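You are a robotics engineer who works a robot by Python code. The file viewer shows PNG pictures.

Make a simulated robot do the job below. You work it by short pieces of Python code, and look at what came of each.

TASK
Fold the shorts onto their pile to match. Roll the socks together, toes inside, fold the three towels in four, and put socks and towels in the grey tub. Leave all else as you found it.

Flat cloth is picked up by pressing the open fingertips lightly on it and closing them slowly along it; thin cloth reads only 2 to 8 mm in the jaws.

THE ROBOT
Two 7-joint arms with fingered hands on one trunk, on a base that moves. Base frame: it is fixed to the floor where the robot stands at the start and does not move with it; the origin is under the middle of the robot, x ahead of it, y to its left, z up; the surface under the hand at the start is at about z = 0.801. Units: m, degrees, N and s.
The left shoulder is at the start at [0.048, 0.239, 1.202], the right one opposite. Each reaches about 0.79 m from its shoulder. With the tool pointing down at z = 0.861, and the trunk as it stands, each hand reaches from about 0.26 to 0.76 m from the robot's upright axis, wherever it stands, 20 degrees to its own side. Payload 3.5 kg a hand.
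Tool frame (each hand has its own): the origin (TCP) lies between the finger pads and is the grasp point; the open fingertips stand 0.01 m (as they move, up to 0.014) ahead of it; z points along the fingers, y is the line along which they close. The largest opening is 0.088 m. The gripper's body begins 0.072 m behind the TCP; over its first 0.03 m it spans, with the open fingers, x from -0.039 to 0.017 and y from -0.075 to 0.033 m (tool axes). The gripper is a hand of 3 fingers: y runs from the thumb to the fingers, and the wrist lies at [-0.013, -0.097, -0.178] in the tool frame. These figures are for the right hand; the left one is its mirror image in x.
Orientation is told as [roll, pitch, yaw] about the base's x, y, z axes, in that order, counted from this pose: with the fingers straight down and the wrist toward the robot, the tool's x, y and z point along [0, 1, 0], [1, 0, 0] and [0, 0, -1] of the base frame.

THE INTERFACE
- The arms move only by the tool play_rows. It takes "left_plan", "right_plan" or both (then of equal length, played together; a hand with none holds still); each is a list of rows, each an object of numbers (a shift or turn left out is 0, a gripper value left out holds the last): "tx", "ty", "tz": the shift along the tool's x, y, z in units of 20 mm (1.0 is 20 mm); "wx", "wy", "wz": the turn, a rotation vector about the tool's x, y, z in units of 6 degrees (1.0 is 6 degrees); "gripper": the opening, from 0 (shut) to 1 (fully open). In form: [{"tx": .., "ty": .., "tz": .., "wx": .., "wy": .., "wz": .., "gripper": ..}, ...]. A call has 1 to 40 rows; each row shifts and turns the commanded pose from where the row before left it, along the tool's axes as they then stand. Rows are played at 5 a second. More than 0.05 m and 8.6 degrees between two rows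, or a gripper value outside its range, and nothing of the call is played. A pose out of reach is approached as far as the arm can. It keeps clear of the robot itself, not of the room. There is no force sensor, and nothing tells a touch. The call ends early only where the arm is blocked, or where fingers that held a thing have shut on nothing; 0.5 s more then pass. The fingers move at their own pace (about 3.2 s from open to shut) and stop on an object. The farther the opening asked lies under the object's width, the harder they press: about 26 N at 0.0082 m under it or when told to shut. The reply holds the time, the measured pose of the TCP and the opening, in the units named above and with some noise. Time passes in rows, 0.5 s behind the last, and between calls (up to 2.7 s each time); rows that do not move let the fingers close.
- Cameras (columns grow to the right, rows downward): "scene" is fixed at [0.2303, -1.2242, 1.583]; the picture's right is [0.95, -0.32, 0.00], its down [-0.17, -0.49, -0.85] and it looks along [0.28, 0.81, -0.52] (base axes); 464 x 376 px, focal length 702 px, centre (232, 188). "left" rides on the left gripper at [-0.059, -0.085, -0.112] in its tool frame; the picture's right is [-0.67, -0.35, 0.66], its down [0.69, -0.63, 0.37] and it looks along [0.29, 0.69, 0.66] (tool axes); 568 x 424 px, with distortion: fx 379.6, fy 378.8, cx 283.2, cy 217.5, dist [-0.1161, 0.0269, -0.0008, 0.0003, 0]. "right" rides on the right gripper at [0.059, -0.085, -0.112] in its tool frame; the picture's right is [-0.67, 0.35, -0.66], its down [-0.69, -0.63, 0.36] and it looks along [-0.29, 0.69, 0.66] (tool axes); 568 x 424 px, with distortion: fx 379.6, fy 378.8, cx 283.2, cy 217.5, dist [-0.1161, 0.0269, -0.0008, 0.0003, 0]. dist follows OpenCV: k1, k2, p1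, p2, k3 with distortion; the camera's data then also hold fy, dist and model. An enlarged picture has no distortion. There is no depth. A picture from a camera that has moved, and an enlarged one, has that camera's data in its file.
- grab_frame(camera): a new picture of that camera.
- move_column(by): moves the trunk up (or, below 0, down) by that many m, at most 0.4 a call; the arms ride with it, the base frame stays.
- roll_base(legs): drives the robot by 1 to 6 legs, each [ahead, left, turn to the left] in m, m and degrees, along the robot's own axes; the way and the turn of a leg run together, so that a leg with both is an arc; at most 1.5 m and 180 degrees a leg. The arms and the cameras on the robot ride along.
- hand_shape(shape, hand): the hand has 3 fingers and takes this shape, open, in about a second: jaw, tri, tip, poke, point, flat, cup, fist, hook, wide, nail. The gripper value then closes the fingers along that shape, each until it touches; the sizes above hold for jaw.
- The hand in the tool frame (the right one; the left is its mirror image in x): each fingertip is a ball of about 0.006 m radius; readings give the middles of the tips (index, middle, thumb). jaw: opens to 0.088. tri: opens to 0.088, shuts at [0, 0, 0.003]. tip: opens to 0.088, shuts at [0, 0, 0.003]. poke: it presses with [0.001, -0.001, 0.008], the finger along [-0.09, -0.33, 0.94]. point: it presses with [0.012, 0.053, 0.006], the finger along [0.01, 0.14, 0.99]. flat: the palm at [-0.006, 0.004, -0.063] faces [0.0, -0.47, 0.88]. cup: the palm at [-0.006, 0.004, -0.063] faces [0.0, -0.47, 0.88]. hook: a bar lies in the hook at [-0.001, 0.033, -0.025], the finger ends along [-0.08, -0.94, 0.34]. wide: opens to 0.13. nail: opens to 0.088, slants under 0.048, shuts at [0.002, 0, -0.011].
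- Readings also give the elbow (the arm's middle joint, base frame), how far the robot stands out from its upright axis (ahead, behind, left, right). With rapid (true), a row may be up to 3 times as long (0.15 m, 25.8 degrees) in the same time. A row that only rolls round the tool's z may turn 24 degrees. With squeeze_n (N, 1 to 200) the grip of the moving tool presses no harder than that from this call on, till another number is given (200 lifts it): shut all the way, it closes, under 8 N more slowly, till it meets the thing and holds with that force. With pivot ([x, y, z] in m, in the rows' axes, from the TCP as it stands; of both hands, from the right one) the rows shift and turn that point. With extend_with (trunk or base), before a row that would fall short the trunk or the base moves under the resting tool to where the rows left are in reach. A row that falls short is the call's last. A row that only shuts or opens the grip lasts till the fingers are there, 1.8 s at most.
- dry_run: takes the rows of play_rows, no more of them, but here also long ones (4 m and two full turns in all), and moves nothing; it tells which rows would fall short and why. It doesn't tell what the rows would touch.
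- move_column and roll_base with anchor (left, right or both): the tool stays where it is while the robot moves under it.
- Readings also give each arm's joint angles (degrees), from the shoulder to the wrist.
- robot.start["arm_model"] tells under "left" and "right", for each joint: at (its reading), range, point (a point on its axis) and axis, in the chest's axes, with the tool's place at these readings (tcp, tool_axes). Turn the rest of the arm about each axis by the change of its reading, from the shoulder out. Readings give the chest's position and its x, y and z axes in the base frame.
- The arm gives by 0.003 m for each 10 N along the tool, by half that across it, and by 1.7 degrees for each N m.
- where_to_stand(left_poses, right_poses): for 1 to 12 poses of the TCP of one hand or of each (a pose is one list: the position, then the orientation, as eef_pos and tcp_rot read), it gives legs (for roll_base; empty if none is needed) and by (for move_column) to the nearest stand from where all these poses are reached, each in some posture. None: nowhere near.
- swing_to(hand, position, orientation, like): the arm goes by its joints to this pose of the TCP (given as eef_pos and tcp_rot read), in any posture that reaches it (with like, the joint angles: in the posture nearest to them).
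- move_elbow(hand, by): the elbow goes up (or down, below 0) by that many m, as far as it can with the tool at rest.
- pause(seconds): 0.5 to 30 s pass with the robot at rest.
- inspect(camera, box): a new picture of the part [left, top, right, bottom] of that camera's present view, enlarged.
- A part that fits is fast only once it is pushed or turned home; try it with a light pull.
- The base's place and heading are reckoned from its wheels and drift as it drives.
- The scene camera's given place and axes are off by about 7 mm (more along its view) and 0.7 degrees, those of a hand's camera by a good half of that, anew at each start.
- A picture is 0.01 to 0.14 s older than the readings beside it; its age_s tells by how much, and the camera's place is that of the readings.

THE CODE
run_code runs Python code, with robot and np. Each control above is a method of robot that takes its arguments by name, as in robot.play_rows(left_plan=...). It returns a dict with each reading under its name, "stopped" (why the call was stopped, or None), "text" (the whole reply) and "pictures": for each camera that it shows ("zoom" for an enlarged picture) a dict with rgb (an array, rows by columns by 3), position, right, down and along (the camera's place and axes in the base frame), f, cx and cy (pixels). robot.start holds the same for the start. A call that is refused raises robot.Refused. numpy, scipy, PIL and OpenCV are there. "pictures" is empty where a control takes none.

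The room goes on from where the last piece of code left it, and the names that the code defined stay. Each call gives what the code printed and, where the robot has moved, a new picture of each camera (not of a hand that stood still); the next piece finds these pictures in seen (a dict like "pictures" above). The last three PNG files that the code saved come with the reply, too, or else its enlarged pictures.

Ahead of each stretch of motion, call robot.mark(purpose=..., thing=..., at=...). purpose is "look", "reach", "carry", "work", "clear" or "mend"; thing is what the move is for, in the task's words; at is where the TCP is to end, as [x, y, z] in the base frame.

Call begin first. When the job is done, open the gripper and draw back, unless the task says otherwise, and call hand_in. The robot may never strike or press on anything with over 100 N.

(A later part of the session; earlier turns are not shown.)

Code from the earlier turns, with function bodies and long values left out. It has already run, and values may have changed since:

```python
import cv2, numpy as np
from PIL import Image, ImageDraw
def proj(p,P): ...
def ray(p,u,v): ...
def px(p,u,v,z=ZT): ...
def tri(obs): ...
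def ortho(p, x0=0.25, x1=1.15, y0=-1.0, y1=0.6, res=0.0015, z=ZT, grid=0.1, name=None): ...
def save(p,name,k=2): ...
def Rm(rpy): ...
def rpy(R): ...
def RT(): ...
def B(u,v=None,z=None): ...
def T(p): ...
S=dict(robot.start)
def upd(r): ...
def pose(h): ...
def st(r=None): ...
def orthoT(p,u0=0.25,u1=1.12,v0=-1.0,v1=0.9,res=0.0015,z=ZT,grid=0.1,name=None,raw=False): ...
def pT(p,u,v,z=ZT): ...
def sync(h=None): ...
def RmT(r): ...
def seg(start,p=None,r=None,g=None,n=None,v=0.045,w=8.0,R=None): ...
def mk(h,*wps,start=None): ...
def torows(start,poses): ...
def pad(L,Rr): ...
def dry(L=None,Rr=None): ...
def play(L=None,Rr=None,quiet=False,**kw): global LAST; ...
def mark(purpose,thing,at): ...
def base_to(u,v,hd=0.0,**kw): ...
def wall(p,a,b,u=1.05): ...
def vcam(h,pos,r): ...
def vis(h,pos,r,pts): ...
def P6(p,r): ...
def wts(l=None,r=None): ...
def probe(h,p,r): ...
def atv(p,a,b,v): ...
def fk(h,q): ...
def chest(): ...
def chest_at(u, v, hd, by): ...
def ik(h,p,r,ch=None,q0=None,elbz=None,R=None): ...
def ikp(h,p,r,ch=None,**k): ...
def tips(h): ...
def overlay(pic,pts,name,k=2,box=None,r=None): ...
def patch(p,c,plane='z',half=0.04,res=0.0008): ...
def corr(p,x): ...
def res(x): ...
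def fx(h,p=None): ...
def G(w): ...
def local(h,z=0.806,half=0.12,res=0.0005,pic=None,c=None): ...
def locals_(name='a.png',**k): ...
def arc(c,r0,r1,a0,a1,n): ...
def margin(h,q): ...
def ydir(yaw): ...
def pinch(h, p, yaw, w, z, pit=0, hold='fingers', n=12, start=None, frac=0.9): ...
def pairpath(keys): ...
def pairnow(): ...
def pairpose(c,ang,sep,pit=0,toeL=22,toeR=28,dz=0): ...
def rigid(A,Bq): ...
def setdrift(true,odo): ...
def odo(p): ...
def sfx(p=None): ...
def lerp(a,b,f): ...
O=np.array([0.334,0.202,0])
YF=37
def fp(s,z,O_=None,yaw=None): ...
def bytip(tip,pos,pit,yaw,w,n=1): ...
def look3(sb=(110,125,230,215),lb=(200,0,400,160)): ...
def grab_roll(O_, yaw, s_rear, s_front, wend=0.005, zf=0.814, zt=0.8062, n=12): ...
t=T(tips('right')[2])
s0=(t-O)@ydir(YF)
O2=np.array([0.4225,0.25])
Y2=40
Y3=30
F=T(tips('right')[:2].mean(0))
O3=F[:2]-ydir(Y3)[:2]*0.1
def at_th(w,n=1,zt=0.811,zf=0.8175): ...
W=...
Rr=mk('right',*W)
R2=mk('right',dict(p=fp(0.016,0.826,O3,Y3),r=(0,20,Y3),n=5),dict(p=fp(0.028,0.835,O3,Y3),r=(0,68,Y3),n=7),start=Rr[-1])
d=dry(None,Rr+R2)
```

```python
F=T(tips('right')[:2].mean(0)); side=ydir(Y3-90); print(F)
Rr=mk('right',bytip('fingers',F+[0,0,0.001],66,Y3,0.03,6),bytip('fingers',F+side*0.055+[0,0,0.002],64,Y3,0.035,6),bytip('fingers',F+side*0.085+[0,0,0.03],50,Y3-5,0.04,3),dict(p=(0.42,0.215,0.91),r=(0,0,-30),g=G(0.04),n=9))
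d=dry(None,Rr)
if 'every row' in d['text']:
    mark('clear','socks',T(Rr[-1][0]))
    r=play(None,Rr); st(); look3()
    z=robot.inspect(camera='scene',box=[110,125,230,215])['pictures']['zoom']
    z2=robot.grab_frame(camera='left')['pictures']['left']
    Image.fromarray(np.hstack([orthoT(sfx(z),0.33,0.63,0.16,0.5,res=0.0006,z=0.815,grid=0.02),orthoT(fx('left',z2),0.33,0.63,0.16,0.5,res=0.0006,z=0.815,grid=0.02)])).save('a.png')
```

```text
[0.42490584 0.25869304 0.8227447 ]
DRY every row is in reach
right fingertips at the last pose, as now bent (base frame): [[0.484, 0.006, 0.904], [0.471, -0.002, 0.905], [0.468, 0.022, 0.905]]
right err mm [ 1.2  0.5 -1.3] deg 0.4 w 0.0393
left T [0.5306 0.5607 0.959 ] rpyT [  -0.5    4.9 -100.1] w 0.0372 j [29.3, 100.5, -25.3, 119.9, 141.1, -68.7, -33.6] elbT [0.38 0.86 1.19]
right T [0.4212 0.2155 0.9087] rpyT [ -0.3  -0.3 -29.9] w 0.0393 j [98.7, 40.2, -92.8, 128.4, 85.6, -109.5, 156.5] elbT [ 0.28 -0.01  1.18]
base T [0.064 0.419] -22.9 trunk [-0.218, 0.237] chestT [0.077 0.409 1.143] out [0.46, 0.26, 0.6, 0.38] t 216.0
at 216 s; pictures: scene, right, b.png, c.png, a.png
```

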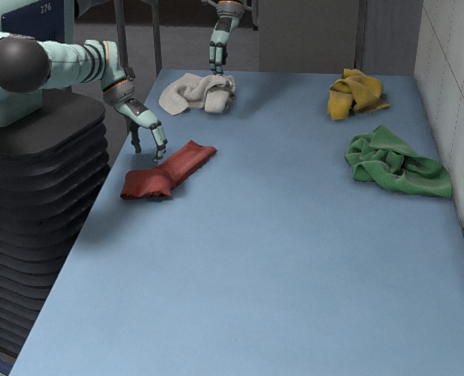

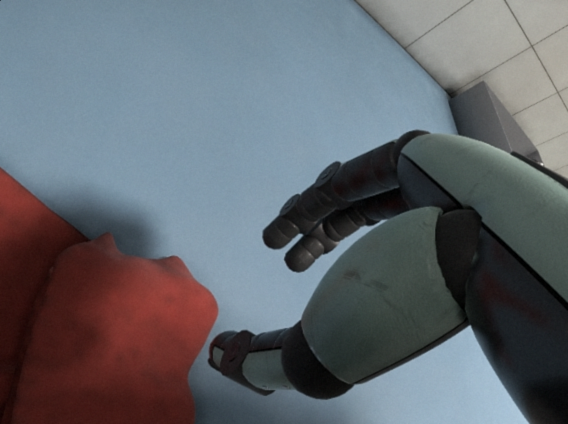

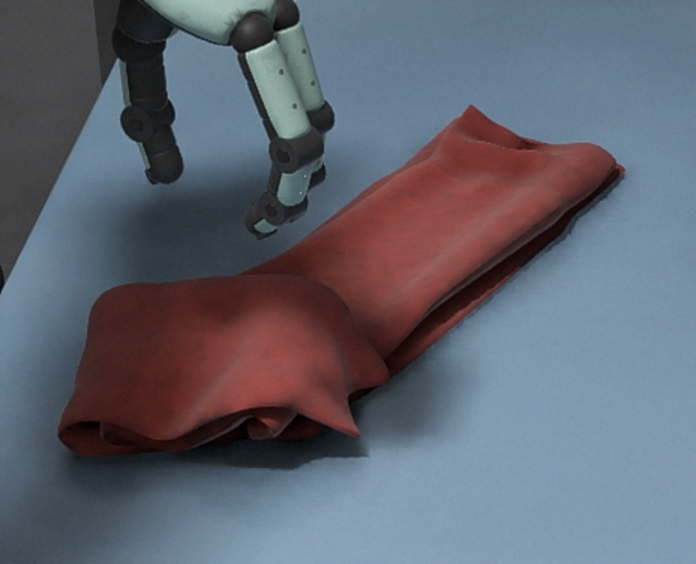

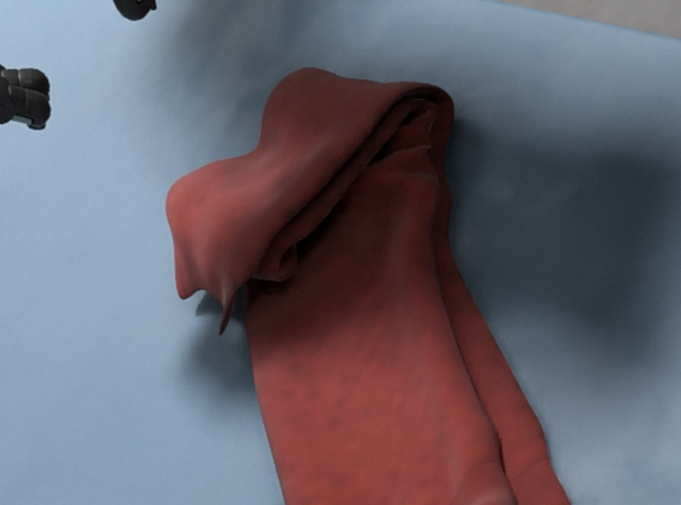

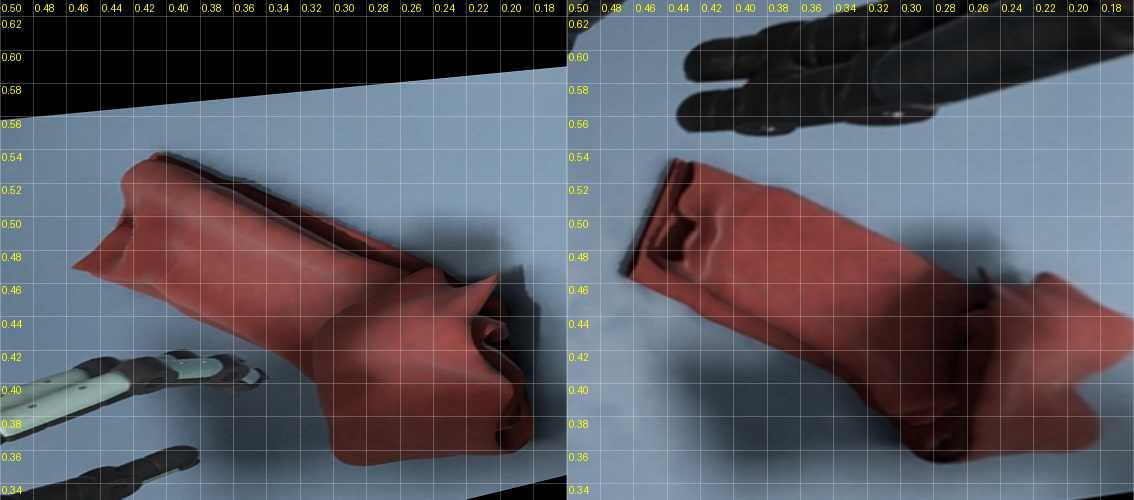

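```python
L=mk('left',dict(p=(0.492,0.425,0.875),r=(0,-3,-115),g=G(0.05),n=6))
Rr=mk('right',dict(p=(0.38,0.03,0.93),r=(0,0,35),g=G(0.053),n=9))
d=dry(L,Rr)
if 'every row' in d['text']:
    mark('mend','socks',(0.492,0.425,0.811))
    r=play(L,Rr); st()
    lp=robot.grab_frame(camera='left')['pictures']['left']
    Image.fromarray(local('left',0.805,pic=lp)).save('a.png')
```

```text
DRY every row is in reach
left fingertips at the last pose, as now bent (base frame): [[0.604, 0.159, 0.873], [0.613, 0.148, 0.872], [0.647, 0.188, 0.87]]
right fingertips at the last pose, as now bent (base frame): [[0.382, -0.128, 0.926], [0.384, -0.141, 0.925], [0.33, -0.141, 0.927]]
left err mm [-0.3 -0.2 -1.4] deg 0.5 w 0.0498
right err mm [ 1.1  0.1 -1. ] deg 0.4 w 0.0522
left T [0.4917 0.4248 0.8736] rpyT [  -0.5   -2.9 -115.1] w 0.0498 j [41.6, 67.5, -40.1, 117.1, 120.4, -73.1, -26.8] elbT [0.45 0.78 1.05]
right T [0.3811 0.0301 0.929 ] rpyT [-0.1  0.3 34.8] w 0.0522 j [84.8, 89.1, -88.0, 121.2, 110.6, -39.1, -3.7] elbT [ 0.05 -0.13  1.2 ]
base T [0.064 0.419] -22.9 trunk [-0.218, 0.237] chestT [0.077 0.408 1.143] out [0.49, 0.26, 0.56, 0.58] t 218.4
at 218 s; pictures: scene, right, left, a.png
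```

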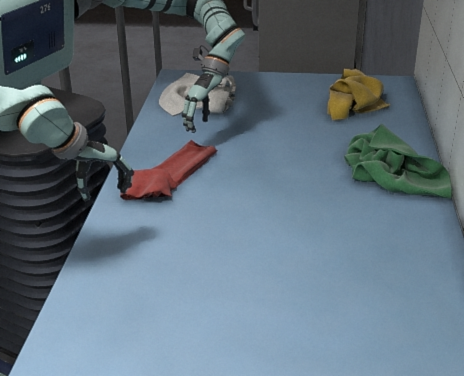

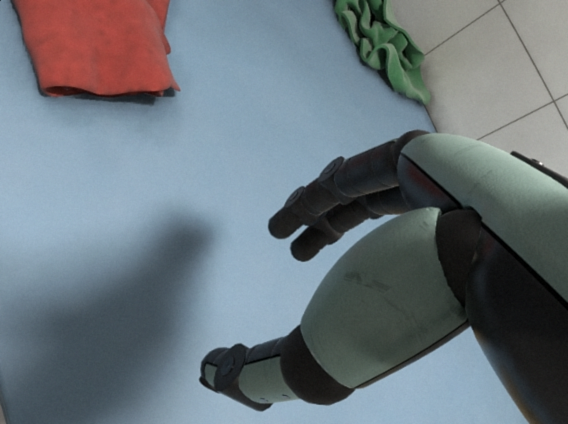

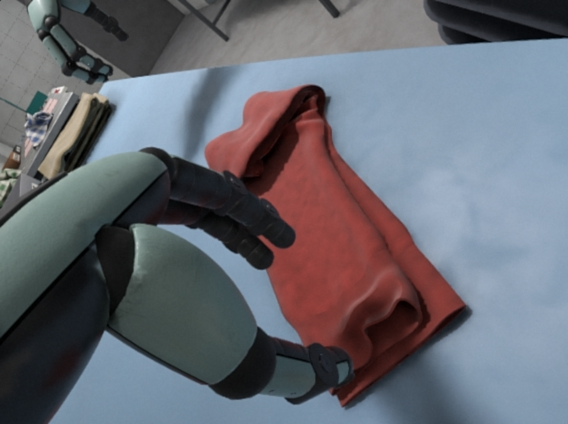

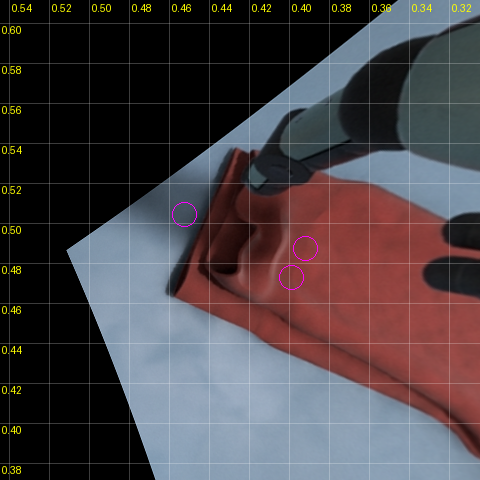

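```python
L=mk('left',dict(p=(0.496,0.426,0.845),n=1)); L+=pinch('left',(0.496,0.426),-115,0.05,0.8095,-3,start=L[-1],n=10)
g0=T(L[-1][0])
L2=mk('left',dict(p=g0+[0,0,0.03],n=2),dict(p=(0.46,0.30,1.02),r=(0,-10,-120),n=6),dict(p=(0.45,0.19,1.215),r=(0,-25,-125),n=7),start=L[-1])
d=dry(L+L2)
if 'every row' in d['text']:
    r=play(L); st()
    if not r['stopped']:
        mark('mend','socks',(0.45,0.19,1.215))
        r=play(L2); st()
        z=robot.inspect(camera='scene',box=[60,0,280,230])['pictures']['zoom']; save(z,'b.png',1.7)
```

```text
DRY every row is in reach
left fingertips at the last pose, as now bent (base frame): [[0.462, -0.033, 1.225], [0.469, -0.046, 1.224], [0.513, -0.01, 1.198]]
left err mm [ 0.2 -0.2  2.7] deg 0.4 w 0.0086
left T [0.4867 0.4054 0.8122] rpyT [  -0.4   -3.1 -115. ] w 0.0086 j [38.4, 59.5, -44.1, 111.5, 111.3, -69.8, -30.5] elbT [0.44 0.76 1.01]
right T [0.3809 0.03   0.9288] rpyT [-0.1  0.4 34.8] w 0.0522 j [84.8, 89.0, -88.0, 121.2, 110.5, -39.1, -3.6] elbT [ 0.06 -0.13  1.2 ]
base T [0.064 0.419] -22.9 trunk [-0.218, 0.237] chestT [0.076 0.408 1.143] out [0.49, 0.26, 0.54, 0.58] t 222.4
left err mm [ 1.7 -0.8 -0.7] deg 0.6 w 0.003
left T [0.4517 0.1892 1.2143] rpyT [  -0.6  -24.9 -124.6] w 0.003 j [93.8, 38.2, -38.8, 85.2, 145.9, -83.4, -6.7] elbT [0.52 0.55 1.18]
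right T [0.3807 0.0297 0.9287] rpyT [-0.1  0.4 34.8] w 0.0522 j [84.9, 89.2, -88.0, 121.4, 110.4, -39.1, -3.5] elbT [ 0.05 -0.13  1.2 ]
base T [0.064 0.419] -22.9 trunk [-0.218, 0.237] chestT [0.077 0.407 1.143] out [0.55, 0.26, 0.38, 0.58] t 226.1
at 227 s; pictures: scene, left, b.png
```

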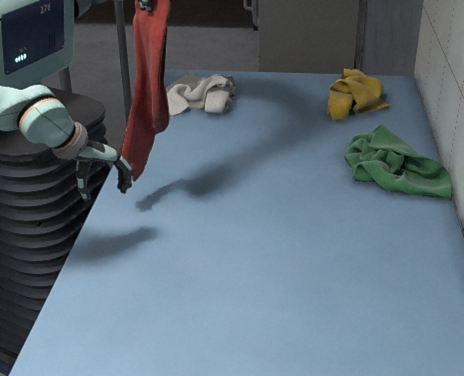

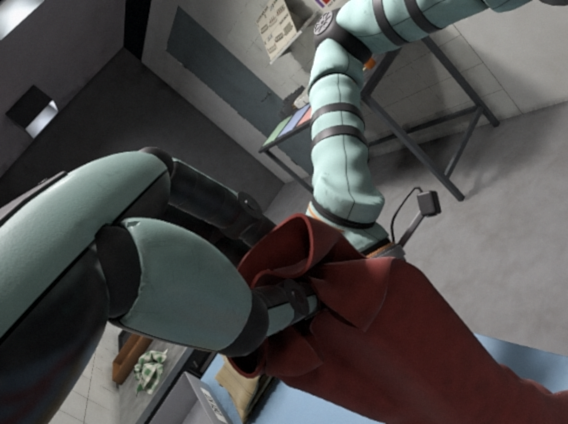

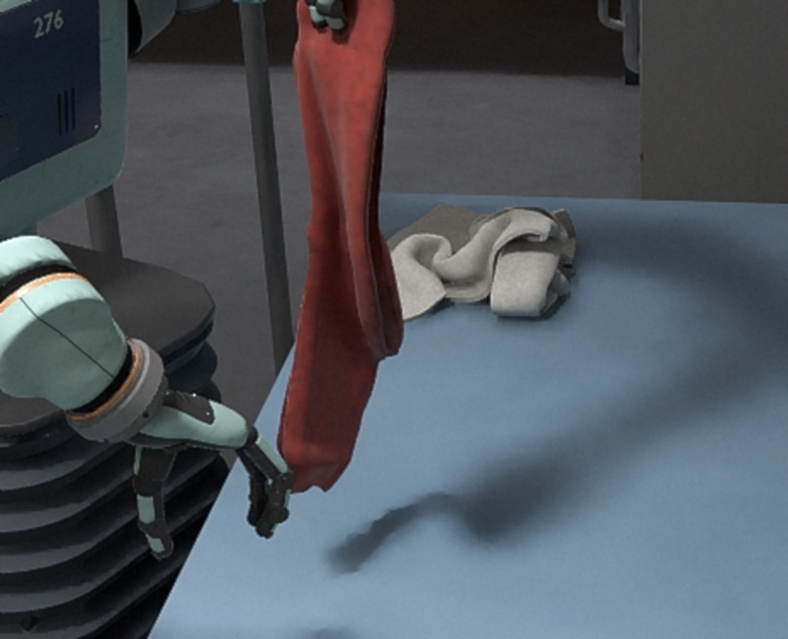

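```python
L=mk('left',dict(p=(0.475,0.165,1.195),r=(0,-25,-130),n=3),dict(p=(0.535,0.235,1.095),r=(0,-25,-128),n=5),dict(p=(0.595,0.335,0.975),r=(0,-22,-118),n=6),dict(p=(0.62,0.425,0.87),r=(0,-20,-108),n=5),dict(p=(0.625,0.455,0.826),r=(0,-15,-105),n=3))
d=dry(L)
if 'every row' in d['text']:
    r=play(L); st()
    z=robot.inspect(camera='scene',box=[110,100,290,235])['pictures']['zoom']; save(z,'b.png',1.6)
    orthoT(sfx(z),0.33,0.72,0.05,0.55,res=0.0006,z=0.81,grid=0.05,name='a.png')
```

```text
DRY every row is in reach
left fingertips at the last pose, as now bent (base frame): [[0.75, 0.139, 0.823], [0.762, 0.13, 0.824], [0.762, 0.145, 0.823]]
left err mm [ 0.4  1.5 -1.7] deg 0.2 w 0.003
left T [0.6254 0.4565 0.8243] rpyT [  -0.2  -14.9 -105. ] w 0.003 j [36.7, 54.8, -26.5, 80.2, 133.5, -82.8, -51.0] elbT [0.44 0.75 0.99]
right T [0.381  0.0303 0.9289] rpyT [-0.1  0.4 34.8] w 0.0522 j [85.0, 89.2, -87.9, 121.4, 110.5, -39.2, -3.5] elbT [ 0.05 -0.13  1.2 ]
base T [0.064 0.419] -22.9 trunk [-0.218, 0.237] chestT [0.077 0.408 1.142] out [0.55, 0.26, 0.53, 0.58] t 235.7
at 236 s; pictures: scene, left, b.png, a.png
```

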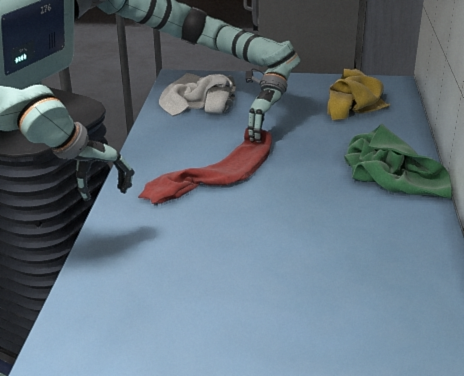

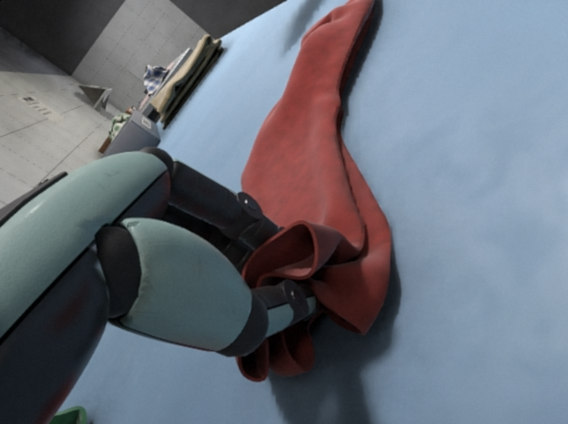

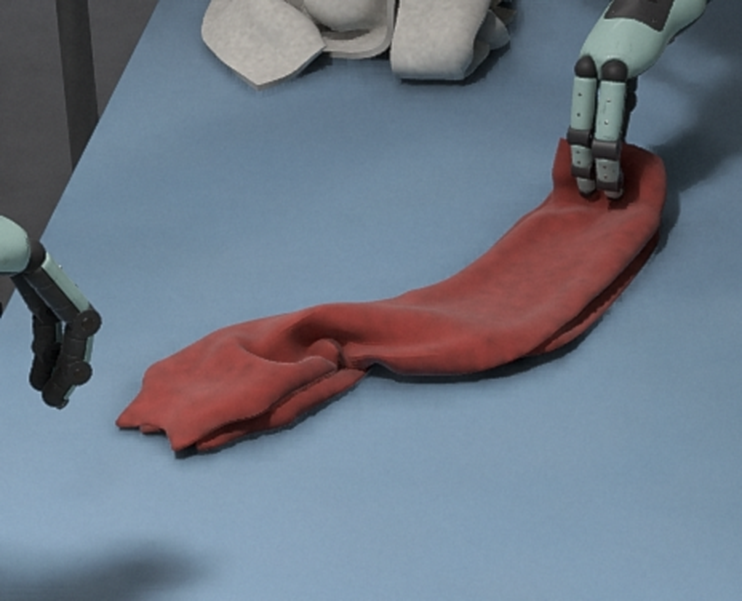

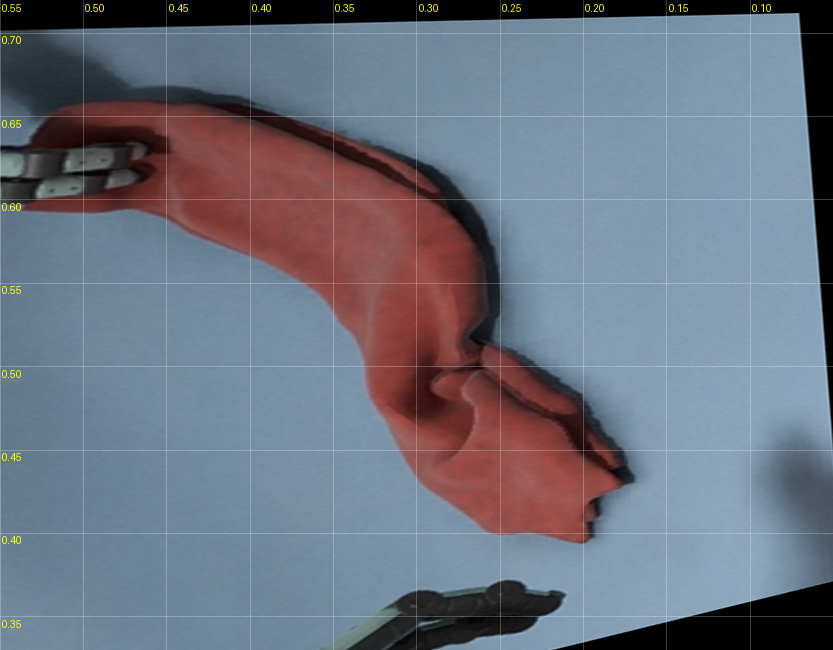

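```python
O4=np.array([0.413,0.186]);Y4=55
W=grab_roll(O4,Y4,-0.003,0.047,wend=0.0,zf=0.811,zt=0.8058,n=8)
W[0]['n']=6
Rr=mk('right',*W)
g0=T(Rr[-1][0]); print(g0)
O5=np.array([0.41,0.208]);Y5=40
R2=mk('right',dict(p=g0+[0,0,0.012],n=1),dict(p=fp(0,0.826,O5,Y5),r=(0,-20,Y5),n=4),dict(p=fp(0.025,0.852,O5,Y5),r=(0,10,Y5),n=4),dict(p=fp(0.058,0.85,O5,Y5),r=(0,35,Y5),n=4),dict(p=fp(0.075,0.833,O5,Y5),r=(0,45,Y5),n=3),start=Rr[-1])
d=dry(None,Rr+R2)
if 'every row' in d['text']:
    mark('work','socks',T(R2[-1][0]))
    r=play(None,Rr); st()
    if not r['stopped']:
        r=play(None,R2); st()
        z=robot.inspect(camera='scene',box=[130,115,280,220])['pictures']['zoom']; save(z,'b.png',1.5)
        z=robot.inspect(camera='left',box=[230,0,420,140])['pictures']['zoom']; save(z,'c.png',1.2)
```

```text
[0.43381787 0.215731   0.81120257]
DRY every row is in reach
right fingertips at the last pose, as now bent (base frame): [[0.552, 0.039, 0.806], [0.555, 0.025, 0.806], [0.509, 0.023, 0.852]]
right err mm [ 0.6 -0.3  0.6] deg 0.4 w 0.0074
left T [0.6251 0.4564 0.8246] rpyT [  -0.2  -14.9 -105. ] w 0.003 j [36.8, 54.9, -26.5, 80.4, 133.6, -82.8, -50.7] elbT [0.44 0.75 0.99]
right T [0.4344 0.2154 0.8118] rpyT [ -0.1 -24.4  55. ] w 0.0074 j [60.0, 56.8, -79.4, 109.1, 109.0, -13.3, -42.2] elbT [ 0.15 -0.1   1.04]
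base T [0.064 0.419] -22.9 trunk [-0.218, 0.237] chestT [0.077 0.408 1.141] out [0.55, 0.26, 0.53, 0.5] t 240.3
right err mm [ 1.5  0.1 -2.6] deg 0.4 w 0.0008
left T [0.6258 0.4569 0.8241] rpyT [  -0.3  -14.9 -105. ] w 0.003 j [36.7, 54.9, -26.5, 80.4, 133.5, -82.8, -50.8] elbT [0.44 0.75 0.99]
right T [0.4689 0.2563 0.8304] rpyT [-0.  45.4 40. ] w 0.0008 j [88.7, 15.8, -83.5, 72.1, 117.0, -102.8, 43.6] elbT [0.33 0.08 1.09]
base T [0.064 0.419] -22.9 trunk [-0.218, 0.237] chestT [0.078 0.409 1.142] out [0.55, 0.26, 0.53, 0.3] t 244.2
at 244 s; pictures: scene, right, b.png, c.png
```

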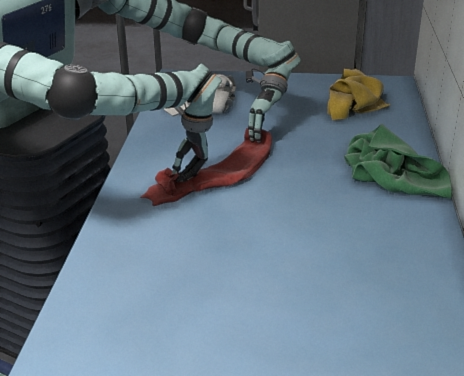

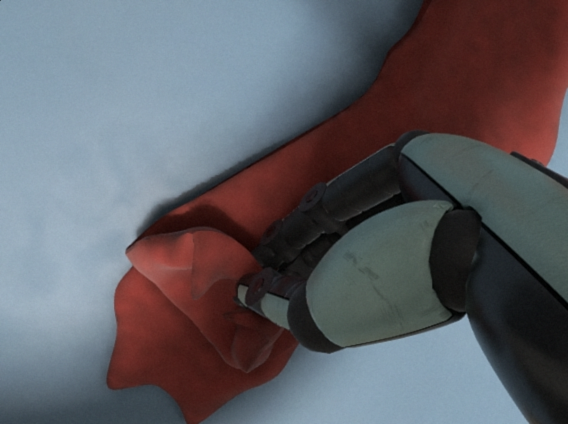

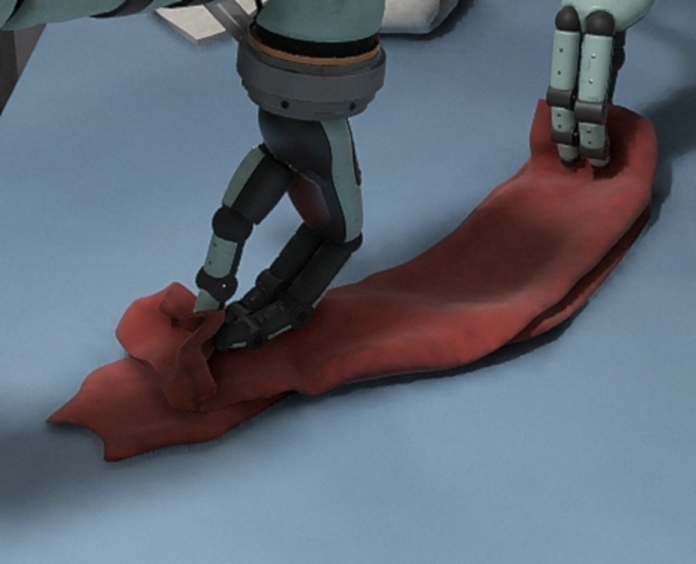

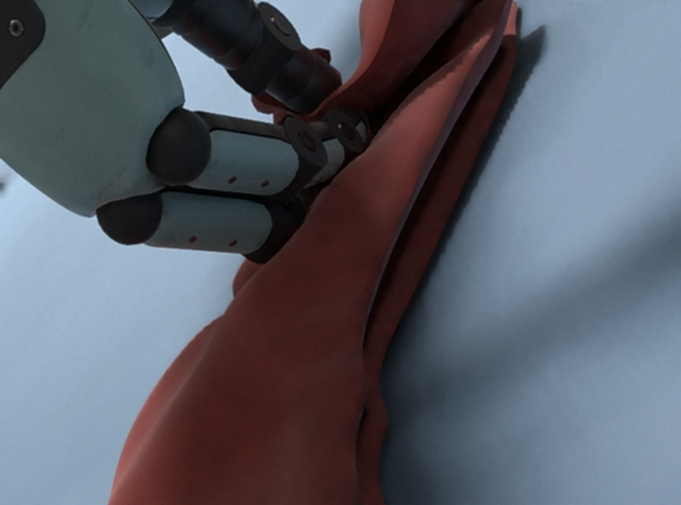

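```python
t=T(tips('right')[2]); s0=(t[:2]-O5)@ydir(Y5)[:2]; print(t,s0)
Rr=mk('right',bytip('thumb',fp(s0+0.003,0.835,O5,Y5),30,Y5,0.014,3),bytip('thumb',fp(s0+0.008,0.828,O5,Y5),10,Y5,0.032,4),bytip('thumb',fp(s0+0.016,0.82,O5,Y5),0,Y5,0.04,3),bytip('thumb',fp(s0+0.016,0.86,O5,Y5),0,Y5,0.044,2),dict(p=(0.422,0.195,0.87),r=(0,-3,48),g=G(0.044),n=4))
d=dry(None,Rr)
SB=(130,115,280,220);LB=(230,0,420,140)
if 'every row' in d['text']:
    r=play(None,Rr); st(); look3(SB,LB)
```

```text
[0.46351133 0.25807501 0.83162328] 0.0731796535130093
DRY every row is in reach
right fingertips at the last pose, as now bent (base frame): [[0.472, 0.002, 0.864], [0.471, -0.012, 0.866], [0.462, -0.004, 0.867]]
right err mm [ 0.7 -0.6 -2.6] deg 0.1 w 0.0429
left T [0.6254 0.4564 0.8243] rpyT [  -0.3  -14.9 -105. ] w 0.003 j [36.7, 54.8, -26.5, 80.3, 133.6, -82.8, -50.9] elbT [0.44 0.75 0.99]
right T [0.4227 0.1944 0.8674] rpyT [-0.1 -2.9 48. ] w 0.0429 j [62.2, 56.8, -63.8, 120.0, 83.4, -56.0, 19.2] elbT [ 0.16 -0.1   1.06]
base T [0.064 0.419] -22.9 trunk [-0.218, 0.237] chestT [0.077 0.408 1.142] out [0.55, 0.26, 0.53, 0.5] t 247.8
at 248 s; pictures: scene, right, b.png, c.png, a.png
```

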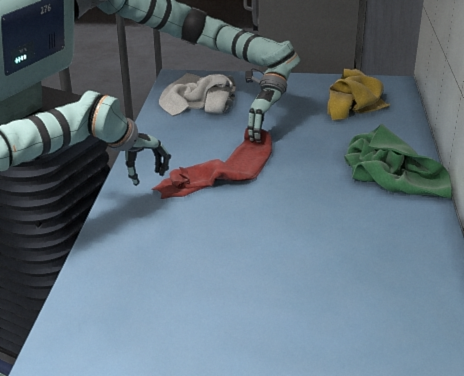

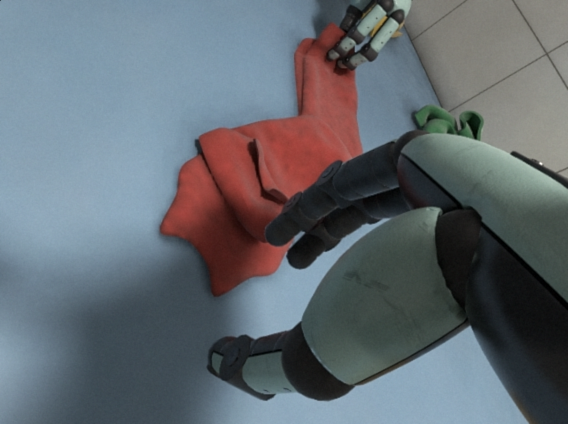

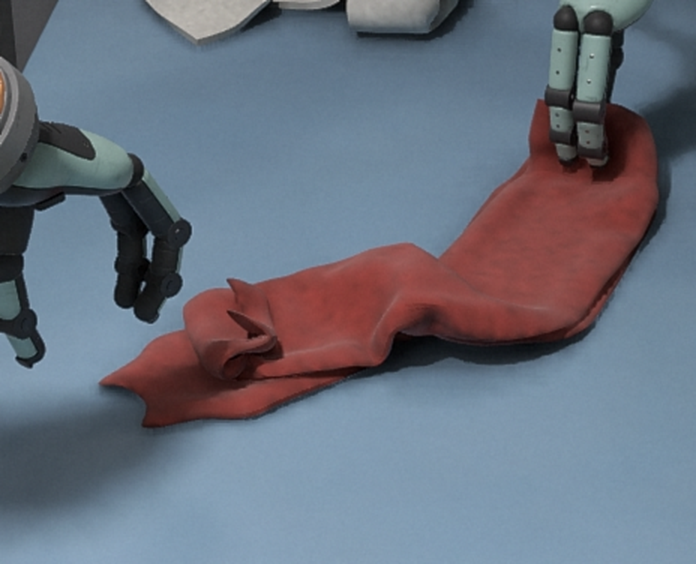

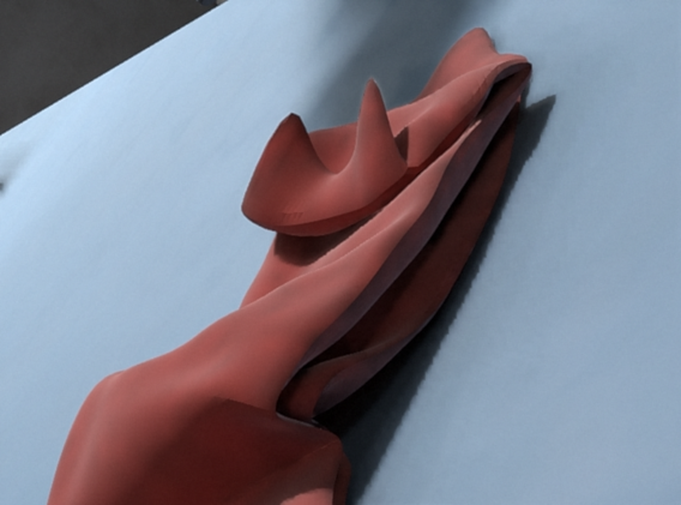

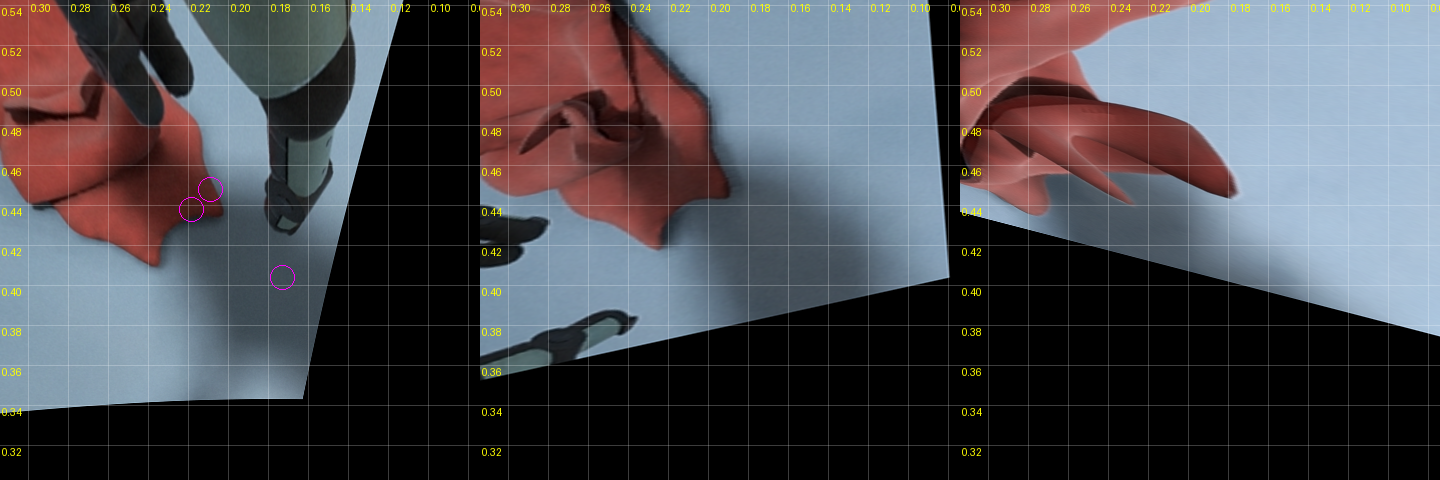

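```python
O6=np.array([0.429,0.223]);Y6=38
W=grab_roll(O6,Y6,-0.003,0.04,wend=0.0,zf=0.8065,zt=0.805,n=7)
Rr=mk('right',*W)
g0=T(Rr[-1][0]); print(g0)
O7=O6-ydir(Y6)[:2]*0.05
R2=mk('right',dict(p=g0+[0,0,0.008],n=1),dict(p=fp(0.033,0.817,O7,Y6),r=(0,-15,Y6),n=5),dict(p=fp(0.05,0.845,O7,Y6),r=(0,10,Y6),n=4),dict(p=fp(0.07,0.848,O7,Y6),r=(0,35,Y6),n=4),dict(p=fp(0.084,0.84,O7,Y6),r=(0,45,Y6),n=2),start=Rr[-1])
d=dry(None,Rr+R2)
if 'every row' in d['text']:
    mark('work','socks',T(R2[-1][0]))
    r=play(None,Rr); st()
    if not r['stopped']:
        r=play(None,R2); st()
        z=robot.inspect(camera='scene',box=list(SB))['pictures']['zoom']; save(z,'b.png',1.5)
        z=robot.inspect(camera='left',box=list(LB))['pictures']['zoom']; save(z,'c.png',1.2)
```

```text
[0.4523819  0.24126794 0.80872647]
DRY every row is in reach
right fingertips at the last pose, as now bent (base frame): [[0.533, 0.031, 0.815], [0.536, 0.018, 0.815], [0.496, 0.018, 0.855]]
right err mm [ 0.5 -0.3  2.1] deg 0.4 w 0.0065
left T [0.6251 0.4567 0.8246] rpyT [  -0.2  -14.9 -105. ] w 0.003 j [36.8, 54.8, -26.6, 80.1, 133.6, -82.9, -50.9] elbT [0.44 0.75 0.99]
right T [0.4529 0.2409 0.8108] rpyT [-0.3 -7.4 37.8] w 0.0065 j [54.8, 43.7, -65.3, 113.5, 57.9, -54.6, 36.4] elbT [ 0.18 -0.06  0.99]
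base T [0.064 0.419] -22.9 trunk [-0.218, 0.237] chestT [0.076 0.409 1.142] out [0.55, 0.26, 0.53, 0.45] t 251.2
right err mm [ 1.1 -0.4 -2.4] deg 0.5 w 0.0
left T [0.6257 0.4568 0.8242] rpyT [  -0.3  -14.9 -105. ] w 0.003 j [36.7, 54.9, -26.5, 80.4, 133.5, -82.8, -50.8] elbT [0.44 0.75 0.99]
right T [0.4569 0.2435 0.8376] rpyT [ 0.1 45.3 37.7] w 0.0 j [88.9, 20.1, -83.9, 77.8, 117.8, -102.4, 47.3] elbT [0.32 0.06 1.1 ]
base T [0.064 0.419] -22.9 trunk [-0.218, 0.237] chestT [0.078 0.408 1.142] out [0.55, 0.26, 0.53, 0.31] t 254.9
at 255 s; pictures: scene, right, b.png, c.png
```

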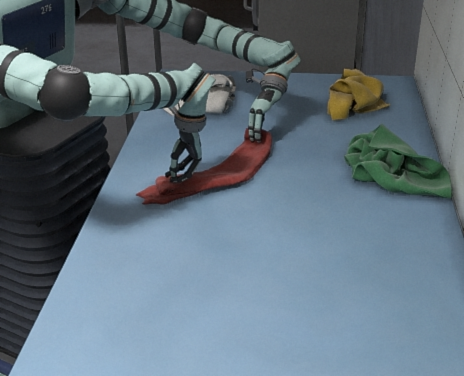

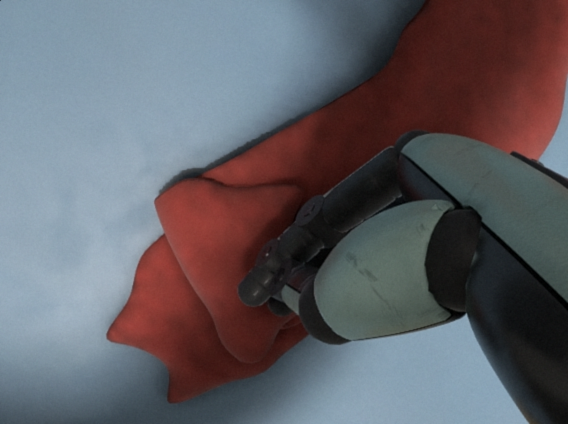

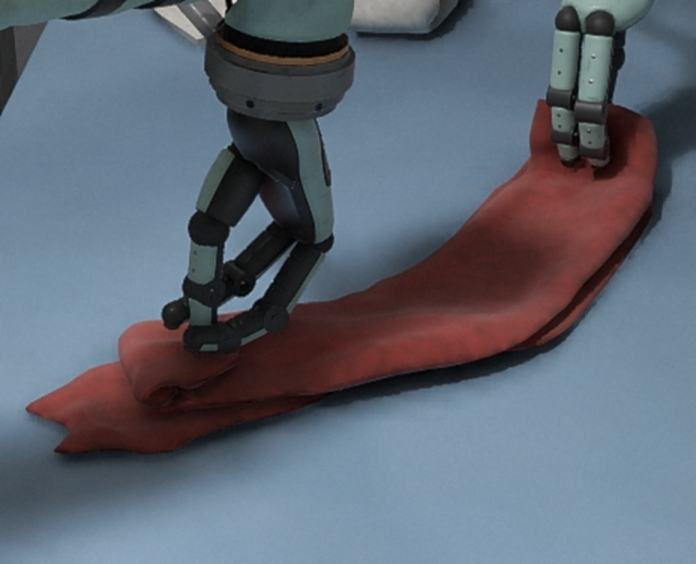

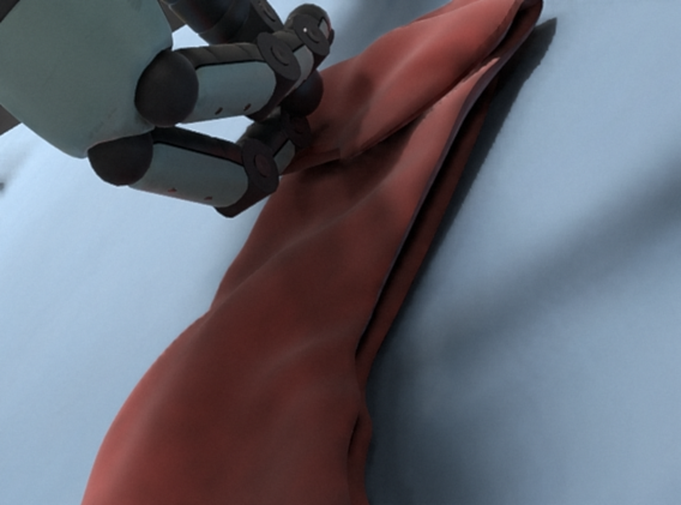

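```python
Rr=mk('right',dict(p=fp(0.07,0.865,O7,Y6),r=(0,30,Y6),g=G(0.015),n=2),dict(p=fp(0.025,0.865,O7,Y6),r=(0,-3,Y6),g=G(0.044),n=6))
mark('mend','socks',T(Rr[-1][0]))
r=play(None,Rr); st(); look3(SB,LB); print(S['right_fingertips'])
rp=robot.grab_frame(camera='right')['pictures']['right']; Image.fromarray(local('right',0.804,pic=rp,res=0.0003,half=0.1)).save('c.png')
```

```text
right err mm [ 0.9 -1.1 -1.7] deg 0.4 w 0.0405
left T [0.6256 0.4565 0.8242] rpyT [  -0.3  -14.9 -105. ] w 0.003 j [36.7, 54.7, -26.6, 80.1, 133.5, -82.8, -51.0] elbT [0.44 0.75 0.99]
right T [0.4102 0.2065 0.8633] rpyT [-0.3 -2.9 37.8] w 0.0405 j [58.8, 55.2, -63.2, 126.3, 69.1, -62.3, 41.3] elbT [ 0.15 -0.09  1.04]
base T [0.064 0.419] -22.9 trunk [-0.218, 0.237] chestT [0.077 0.408 1.143] out [0.55, 0.26, 0.53, 0.49] t 257.0
[[0.0054, 0.0268, 0.0027], [-0.0086, 0.0282, 0.0045], [0.0002, -0.0283, 0.0026]]
at 257 s; pictures: scene, right, b.png, a.png, c.png
```

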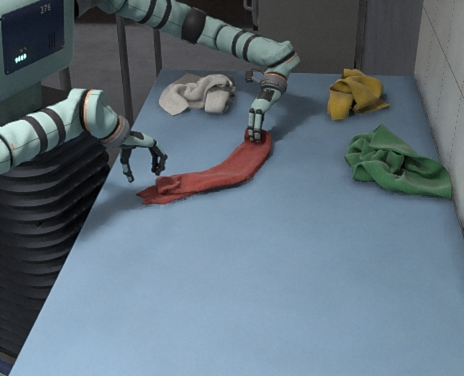

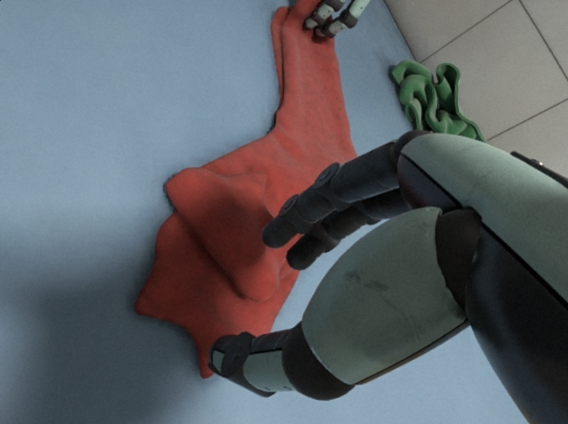

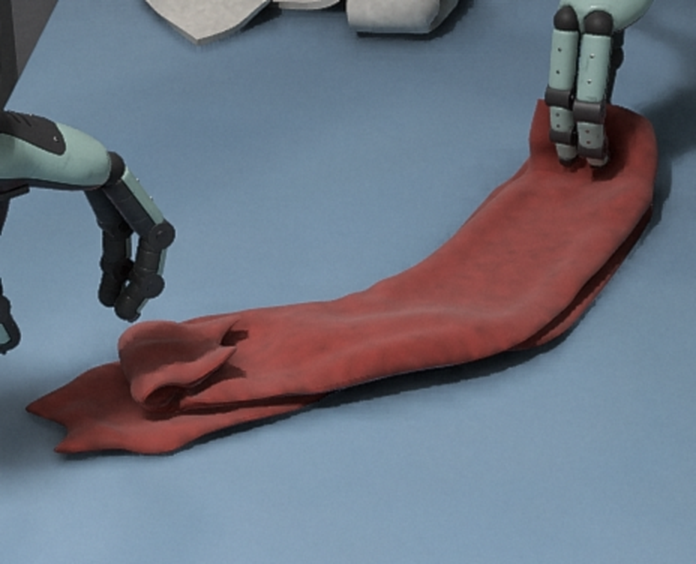

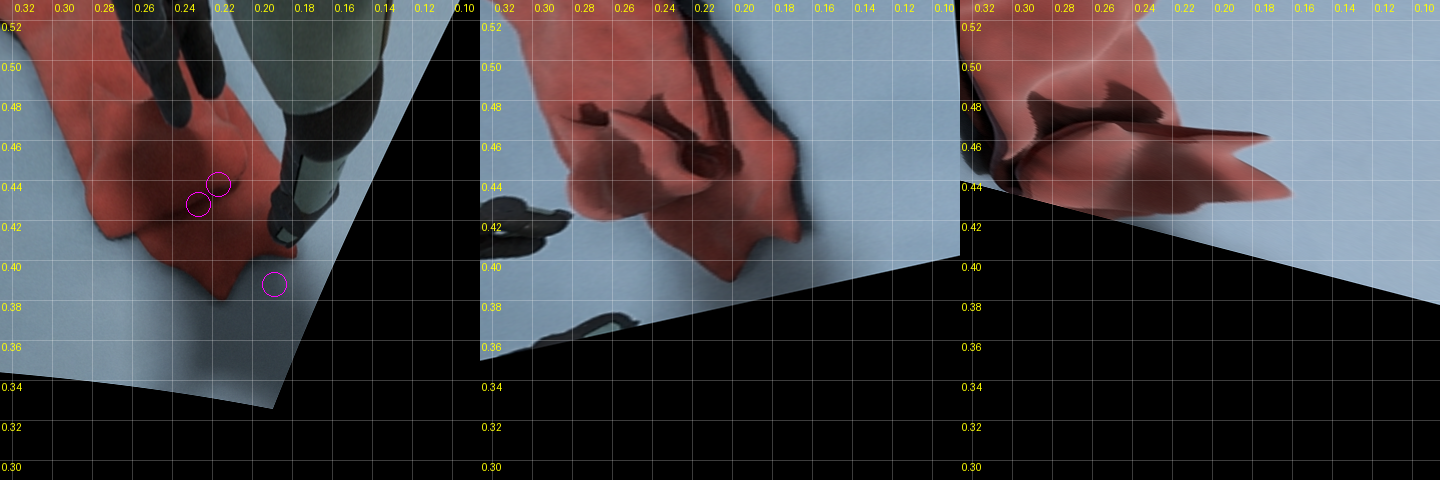

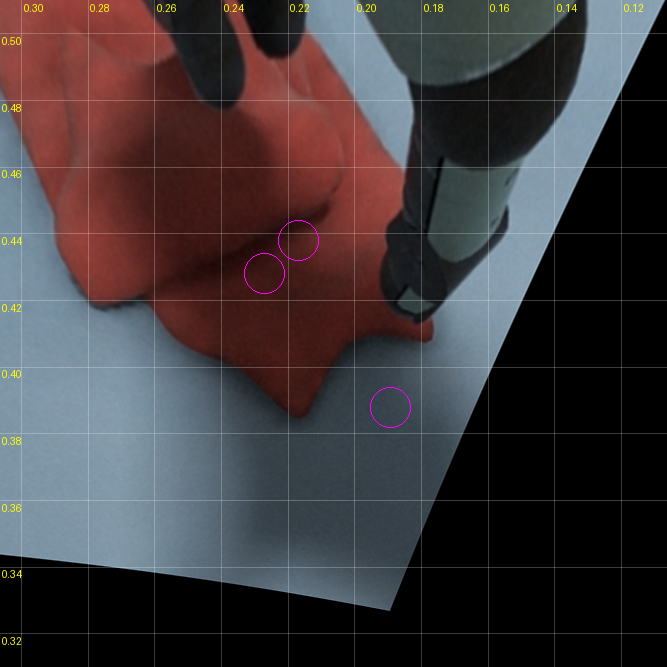

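```python
O8=np.array([0.398,0.197]);Y8=38
W=grab_roll(O8,Y8,-0.003,0.048,wend=0.001,zf=0.8065,zt=0.8048,n=9)
Rr=mk('right',*W)
g0=T(Rr[-1][0]); print(g0)
R2=mk('right',dict(p=fp(0.043,0.83,O8,Y8),r=(0,0,Y8),n=3),dict(p=fp(0.06,0.845,O8,Y8)+[-0.003,0.004,0],r=(0,25,Y8),n=4),dict(p=fp(0.082,0.84,O8,Y8)+[-0.007,0.009,0],r=(0,48,Y8),n=4),start=Rr[-1])
d=dry(None,Rr+R2)
if 'every row' in d['text']:
    mark('work','socks',T(R2[-1][0]))
    r=play(None,Rr); st()
    z=robot.inspect(camera='scene',box=list(SB))['pictures']['zoom']; save(z,'a.png',1.5)
    if not r['stopped']:
        r=play(None,R2); st()
        z=robot.inspect(camera='scene',box=list(SB))['pictures']['zoom']; save(z,'b.png',1.5)
        z=robot.inspect(camera='left',box=list(LB))['pictures']['zoom']; save(z,'c.png',1.2)
```

```text
[0.42736607 0.21994329 0.80862424]
DRY every row is in reach
right fingertips at the last pose, as now bent (base frame): [[0.537, 0.042, 0.815], [0.54, 0.028, 0.814], [0.502, 0.029, 0.856]]
right err mm [-0.  -0.9  4.6] deg 0.1 w 0.0013
left T [0.6246 0.4565 0.8249] rpyT [  -0.2  -14.9 -105. ] w 0.003 j [36.8, 54.6, -26.6, 79.9, 133.5, -82.9, -51.0] elbT [0.44 0.75 0.99]
right T [0.4273 0.219  0.8132] rpyT [-0.1 -7.5 38. ] w 0.0013 j [51.6, 49.5, -64.2, 118.5, 58.2, -52.8, 34.7] elbT [ 0.15 -0.08  1.  ]
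base T [0.064 0.419] -22.9 trunk [-0.218, 0.237] chestT [0.075 0.408 1.143] out [0.55, 0.26, 0.53, 0.48] t 261.0
right err mm [ 1.4 -0.5 -2.6] deg 0.4 w 0.0013
left T [0.6258 0.4568 0.8243] rpyT [  -0.3  -14.9 -105. ] w 0.003 j [36.7, 54.7, -26.6, 80.2, 133.5, -82.8, -51.0] elbT [0.44 0.75 0.99]
right T [0.457  0.256  0.8374] rpyT [-0.4 48.3 37.6] w 0.0013 j [89.9, 15.9, -84.8, 73.2, 120.5, -105.5, 48.1] elbT [0.33 0.08 1.1 ]
base T [0.064 0.419] -22.9 trunk [-0.218, 0.237] chestT [0.078 0.409 1.143] out [0.55, 0.26, 0.53, 0.3] t 264.1
at 264 s; pictures: scene, right, a.png, b.png, c.png
```

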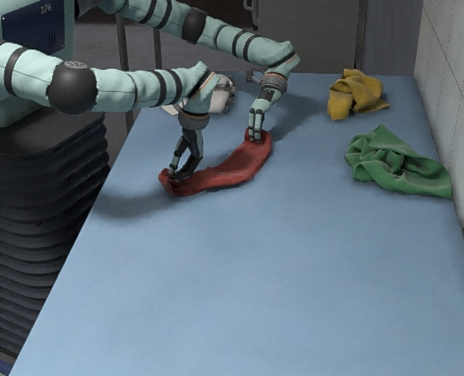

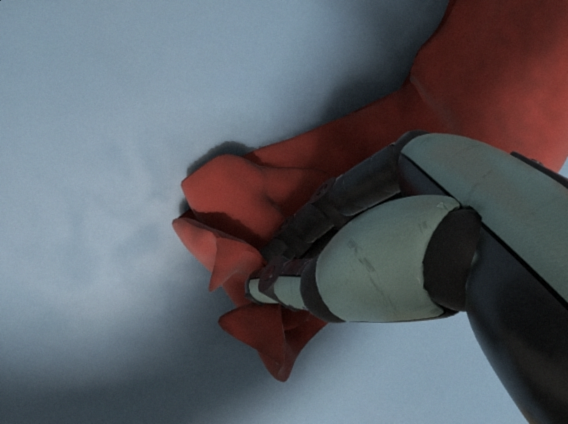

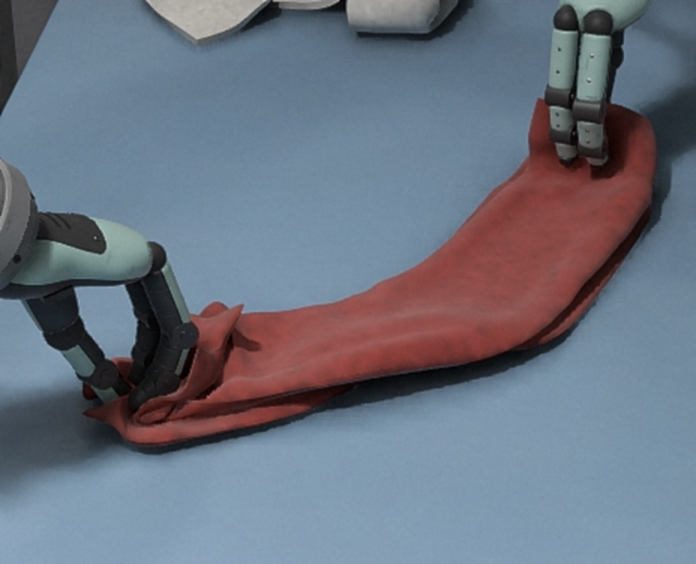

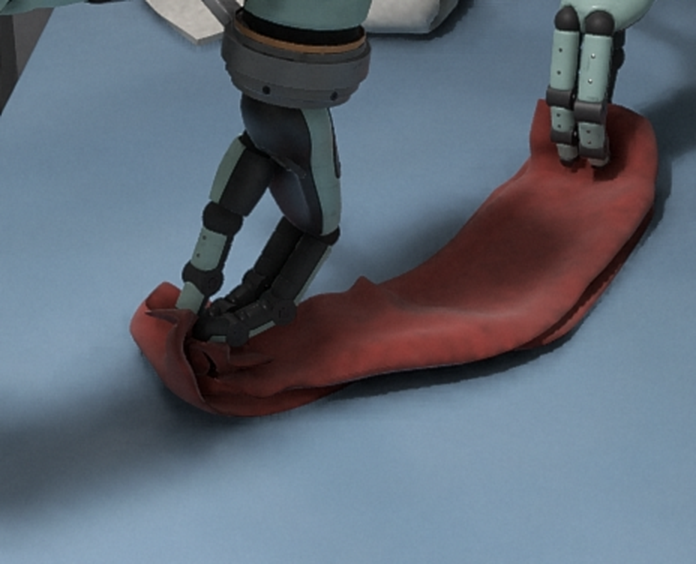

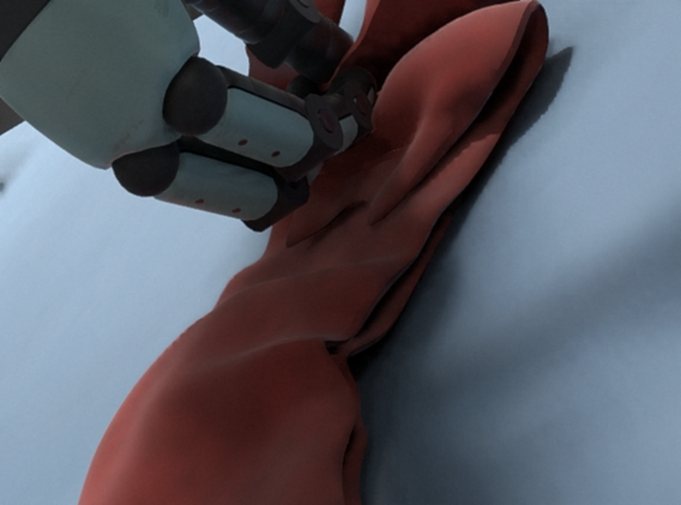

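```python
O9=O8+[-0.007,0.009]
Rr=mk('right',dict(p=fp(0.092,0.846,O9,Y8),r=(0,48,Y8),n=2),dict(p=fp(0.105,0.842,O9,Y8),r=(0,48,Y8),n=2))
Rr+=mk('right',bytip('thumb',fp(0.104,0.843,O9,Y8),32,Y8,0.014,3),bytip('thumb',fp(0.106,0.836,O9,Y8),10,Y8,0.032,4),bytip('thumb',fp(0.11,0.82,O9,Y8),-5,Y8,0.04,3),bytip('thumb',fp(0.11,0.865,O9,Y8),-5,Y8,0.04,3),dict(p=fp(0.075,0.878,O9,Y8),r=(0,-8,Y8),g=G(0.04),n=3),start=Rr[-1])
d=dry(None,Rr)
if 'every row' in d['text']:
    r=play(None,Rr); st(); look3(SB,LB)
```

```text
DRY every row is in reach
right fingertips at the last pose, as now bent (base frame): [[0.528, 0.038, 0.875], [0.525, 0.024, 0.874], [0.518, 0.034, 0.873]]
right err mm [ 0.7 -0.7 -2.9] deg 0.4 w 0.0395
left T [0.6255 0.4566 0.8243] rpyT [  -0.3  -14.9 -105. ] w 0.003 j [36.7, 54.7, -26.6, 80.1, 133.5, -82.8, -51.0] elbT [0.44 0.75 0.99]
right T [0.4508 0.2515 0.8751] rpyT [ 0.  -7.6 38.1] w 0.0395 j [63.4, 46.6, -65.1, 120.3, 64.8, -60.3, 44.6] elbT [ 0.2  -0.07  1.04]
base T [0.064 0.419] -22.9 trunk [-0.218, 0.237] chestT [0.077 0.408 1.143] out [0.55, 0.26, 0.53, 0.45] t 268.8
at 269 s; pictures: scene, right, b.png, c.png, a.png
```

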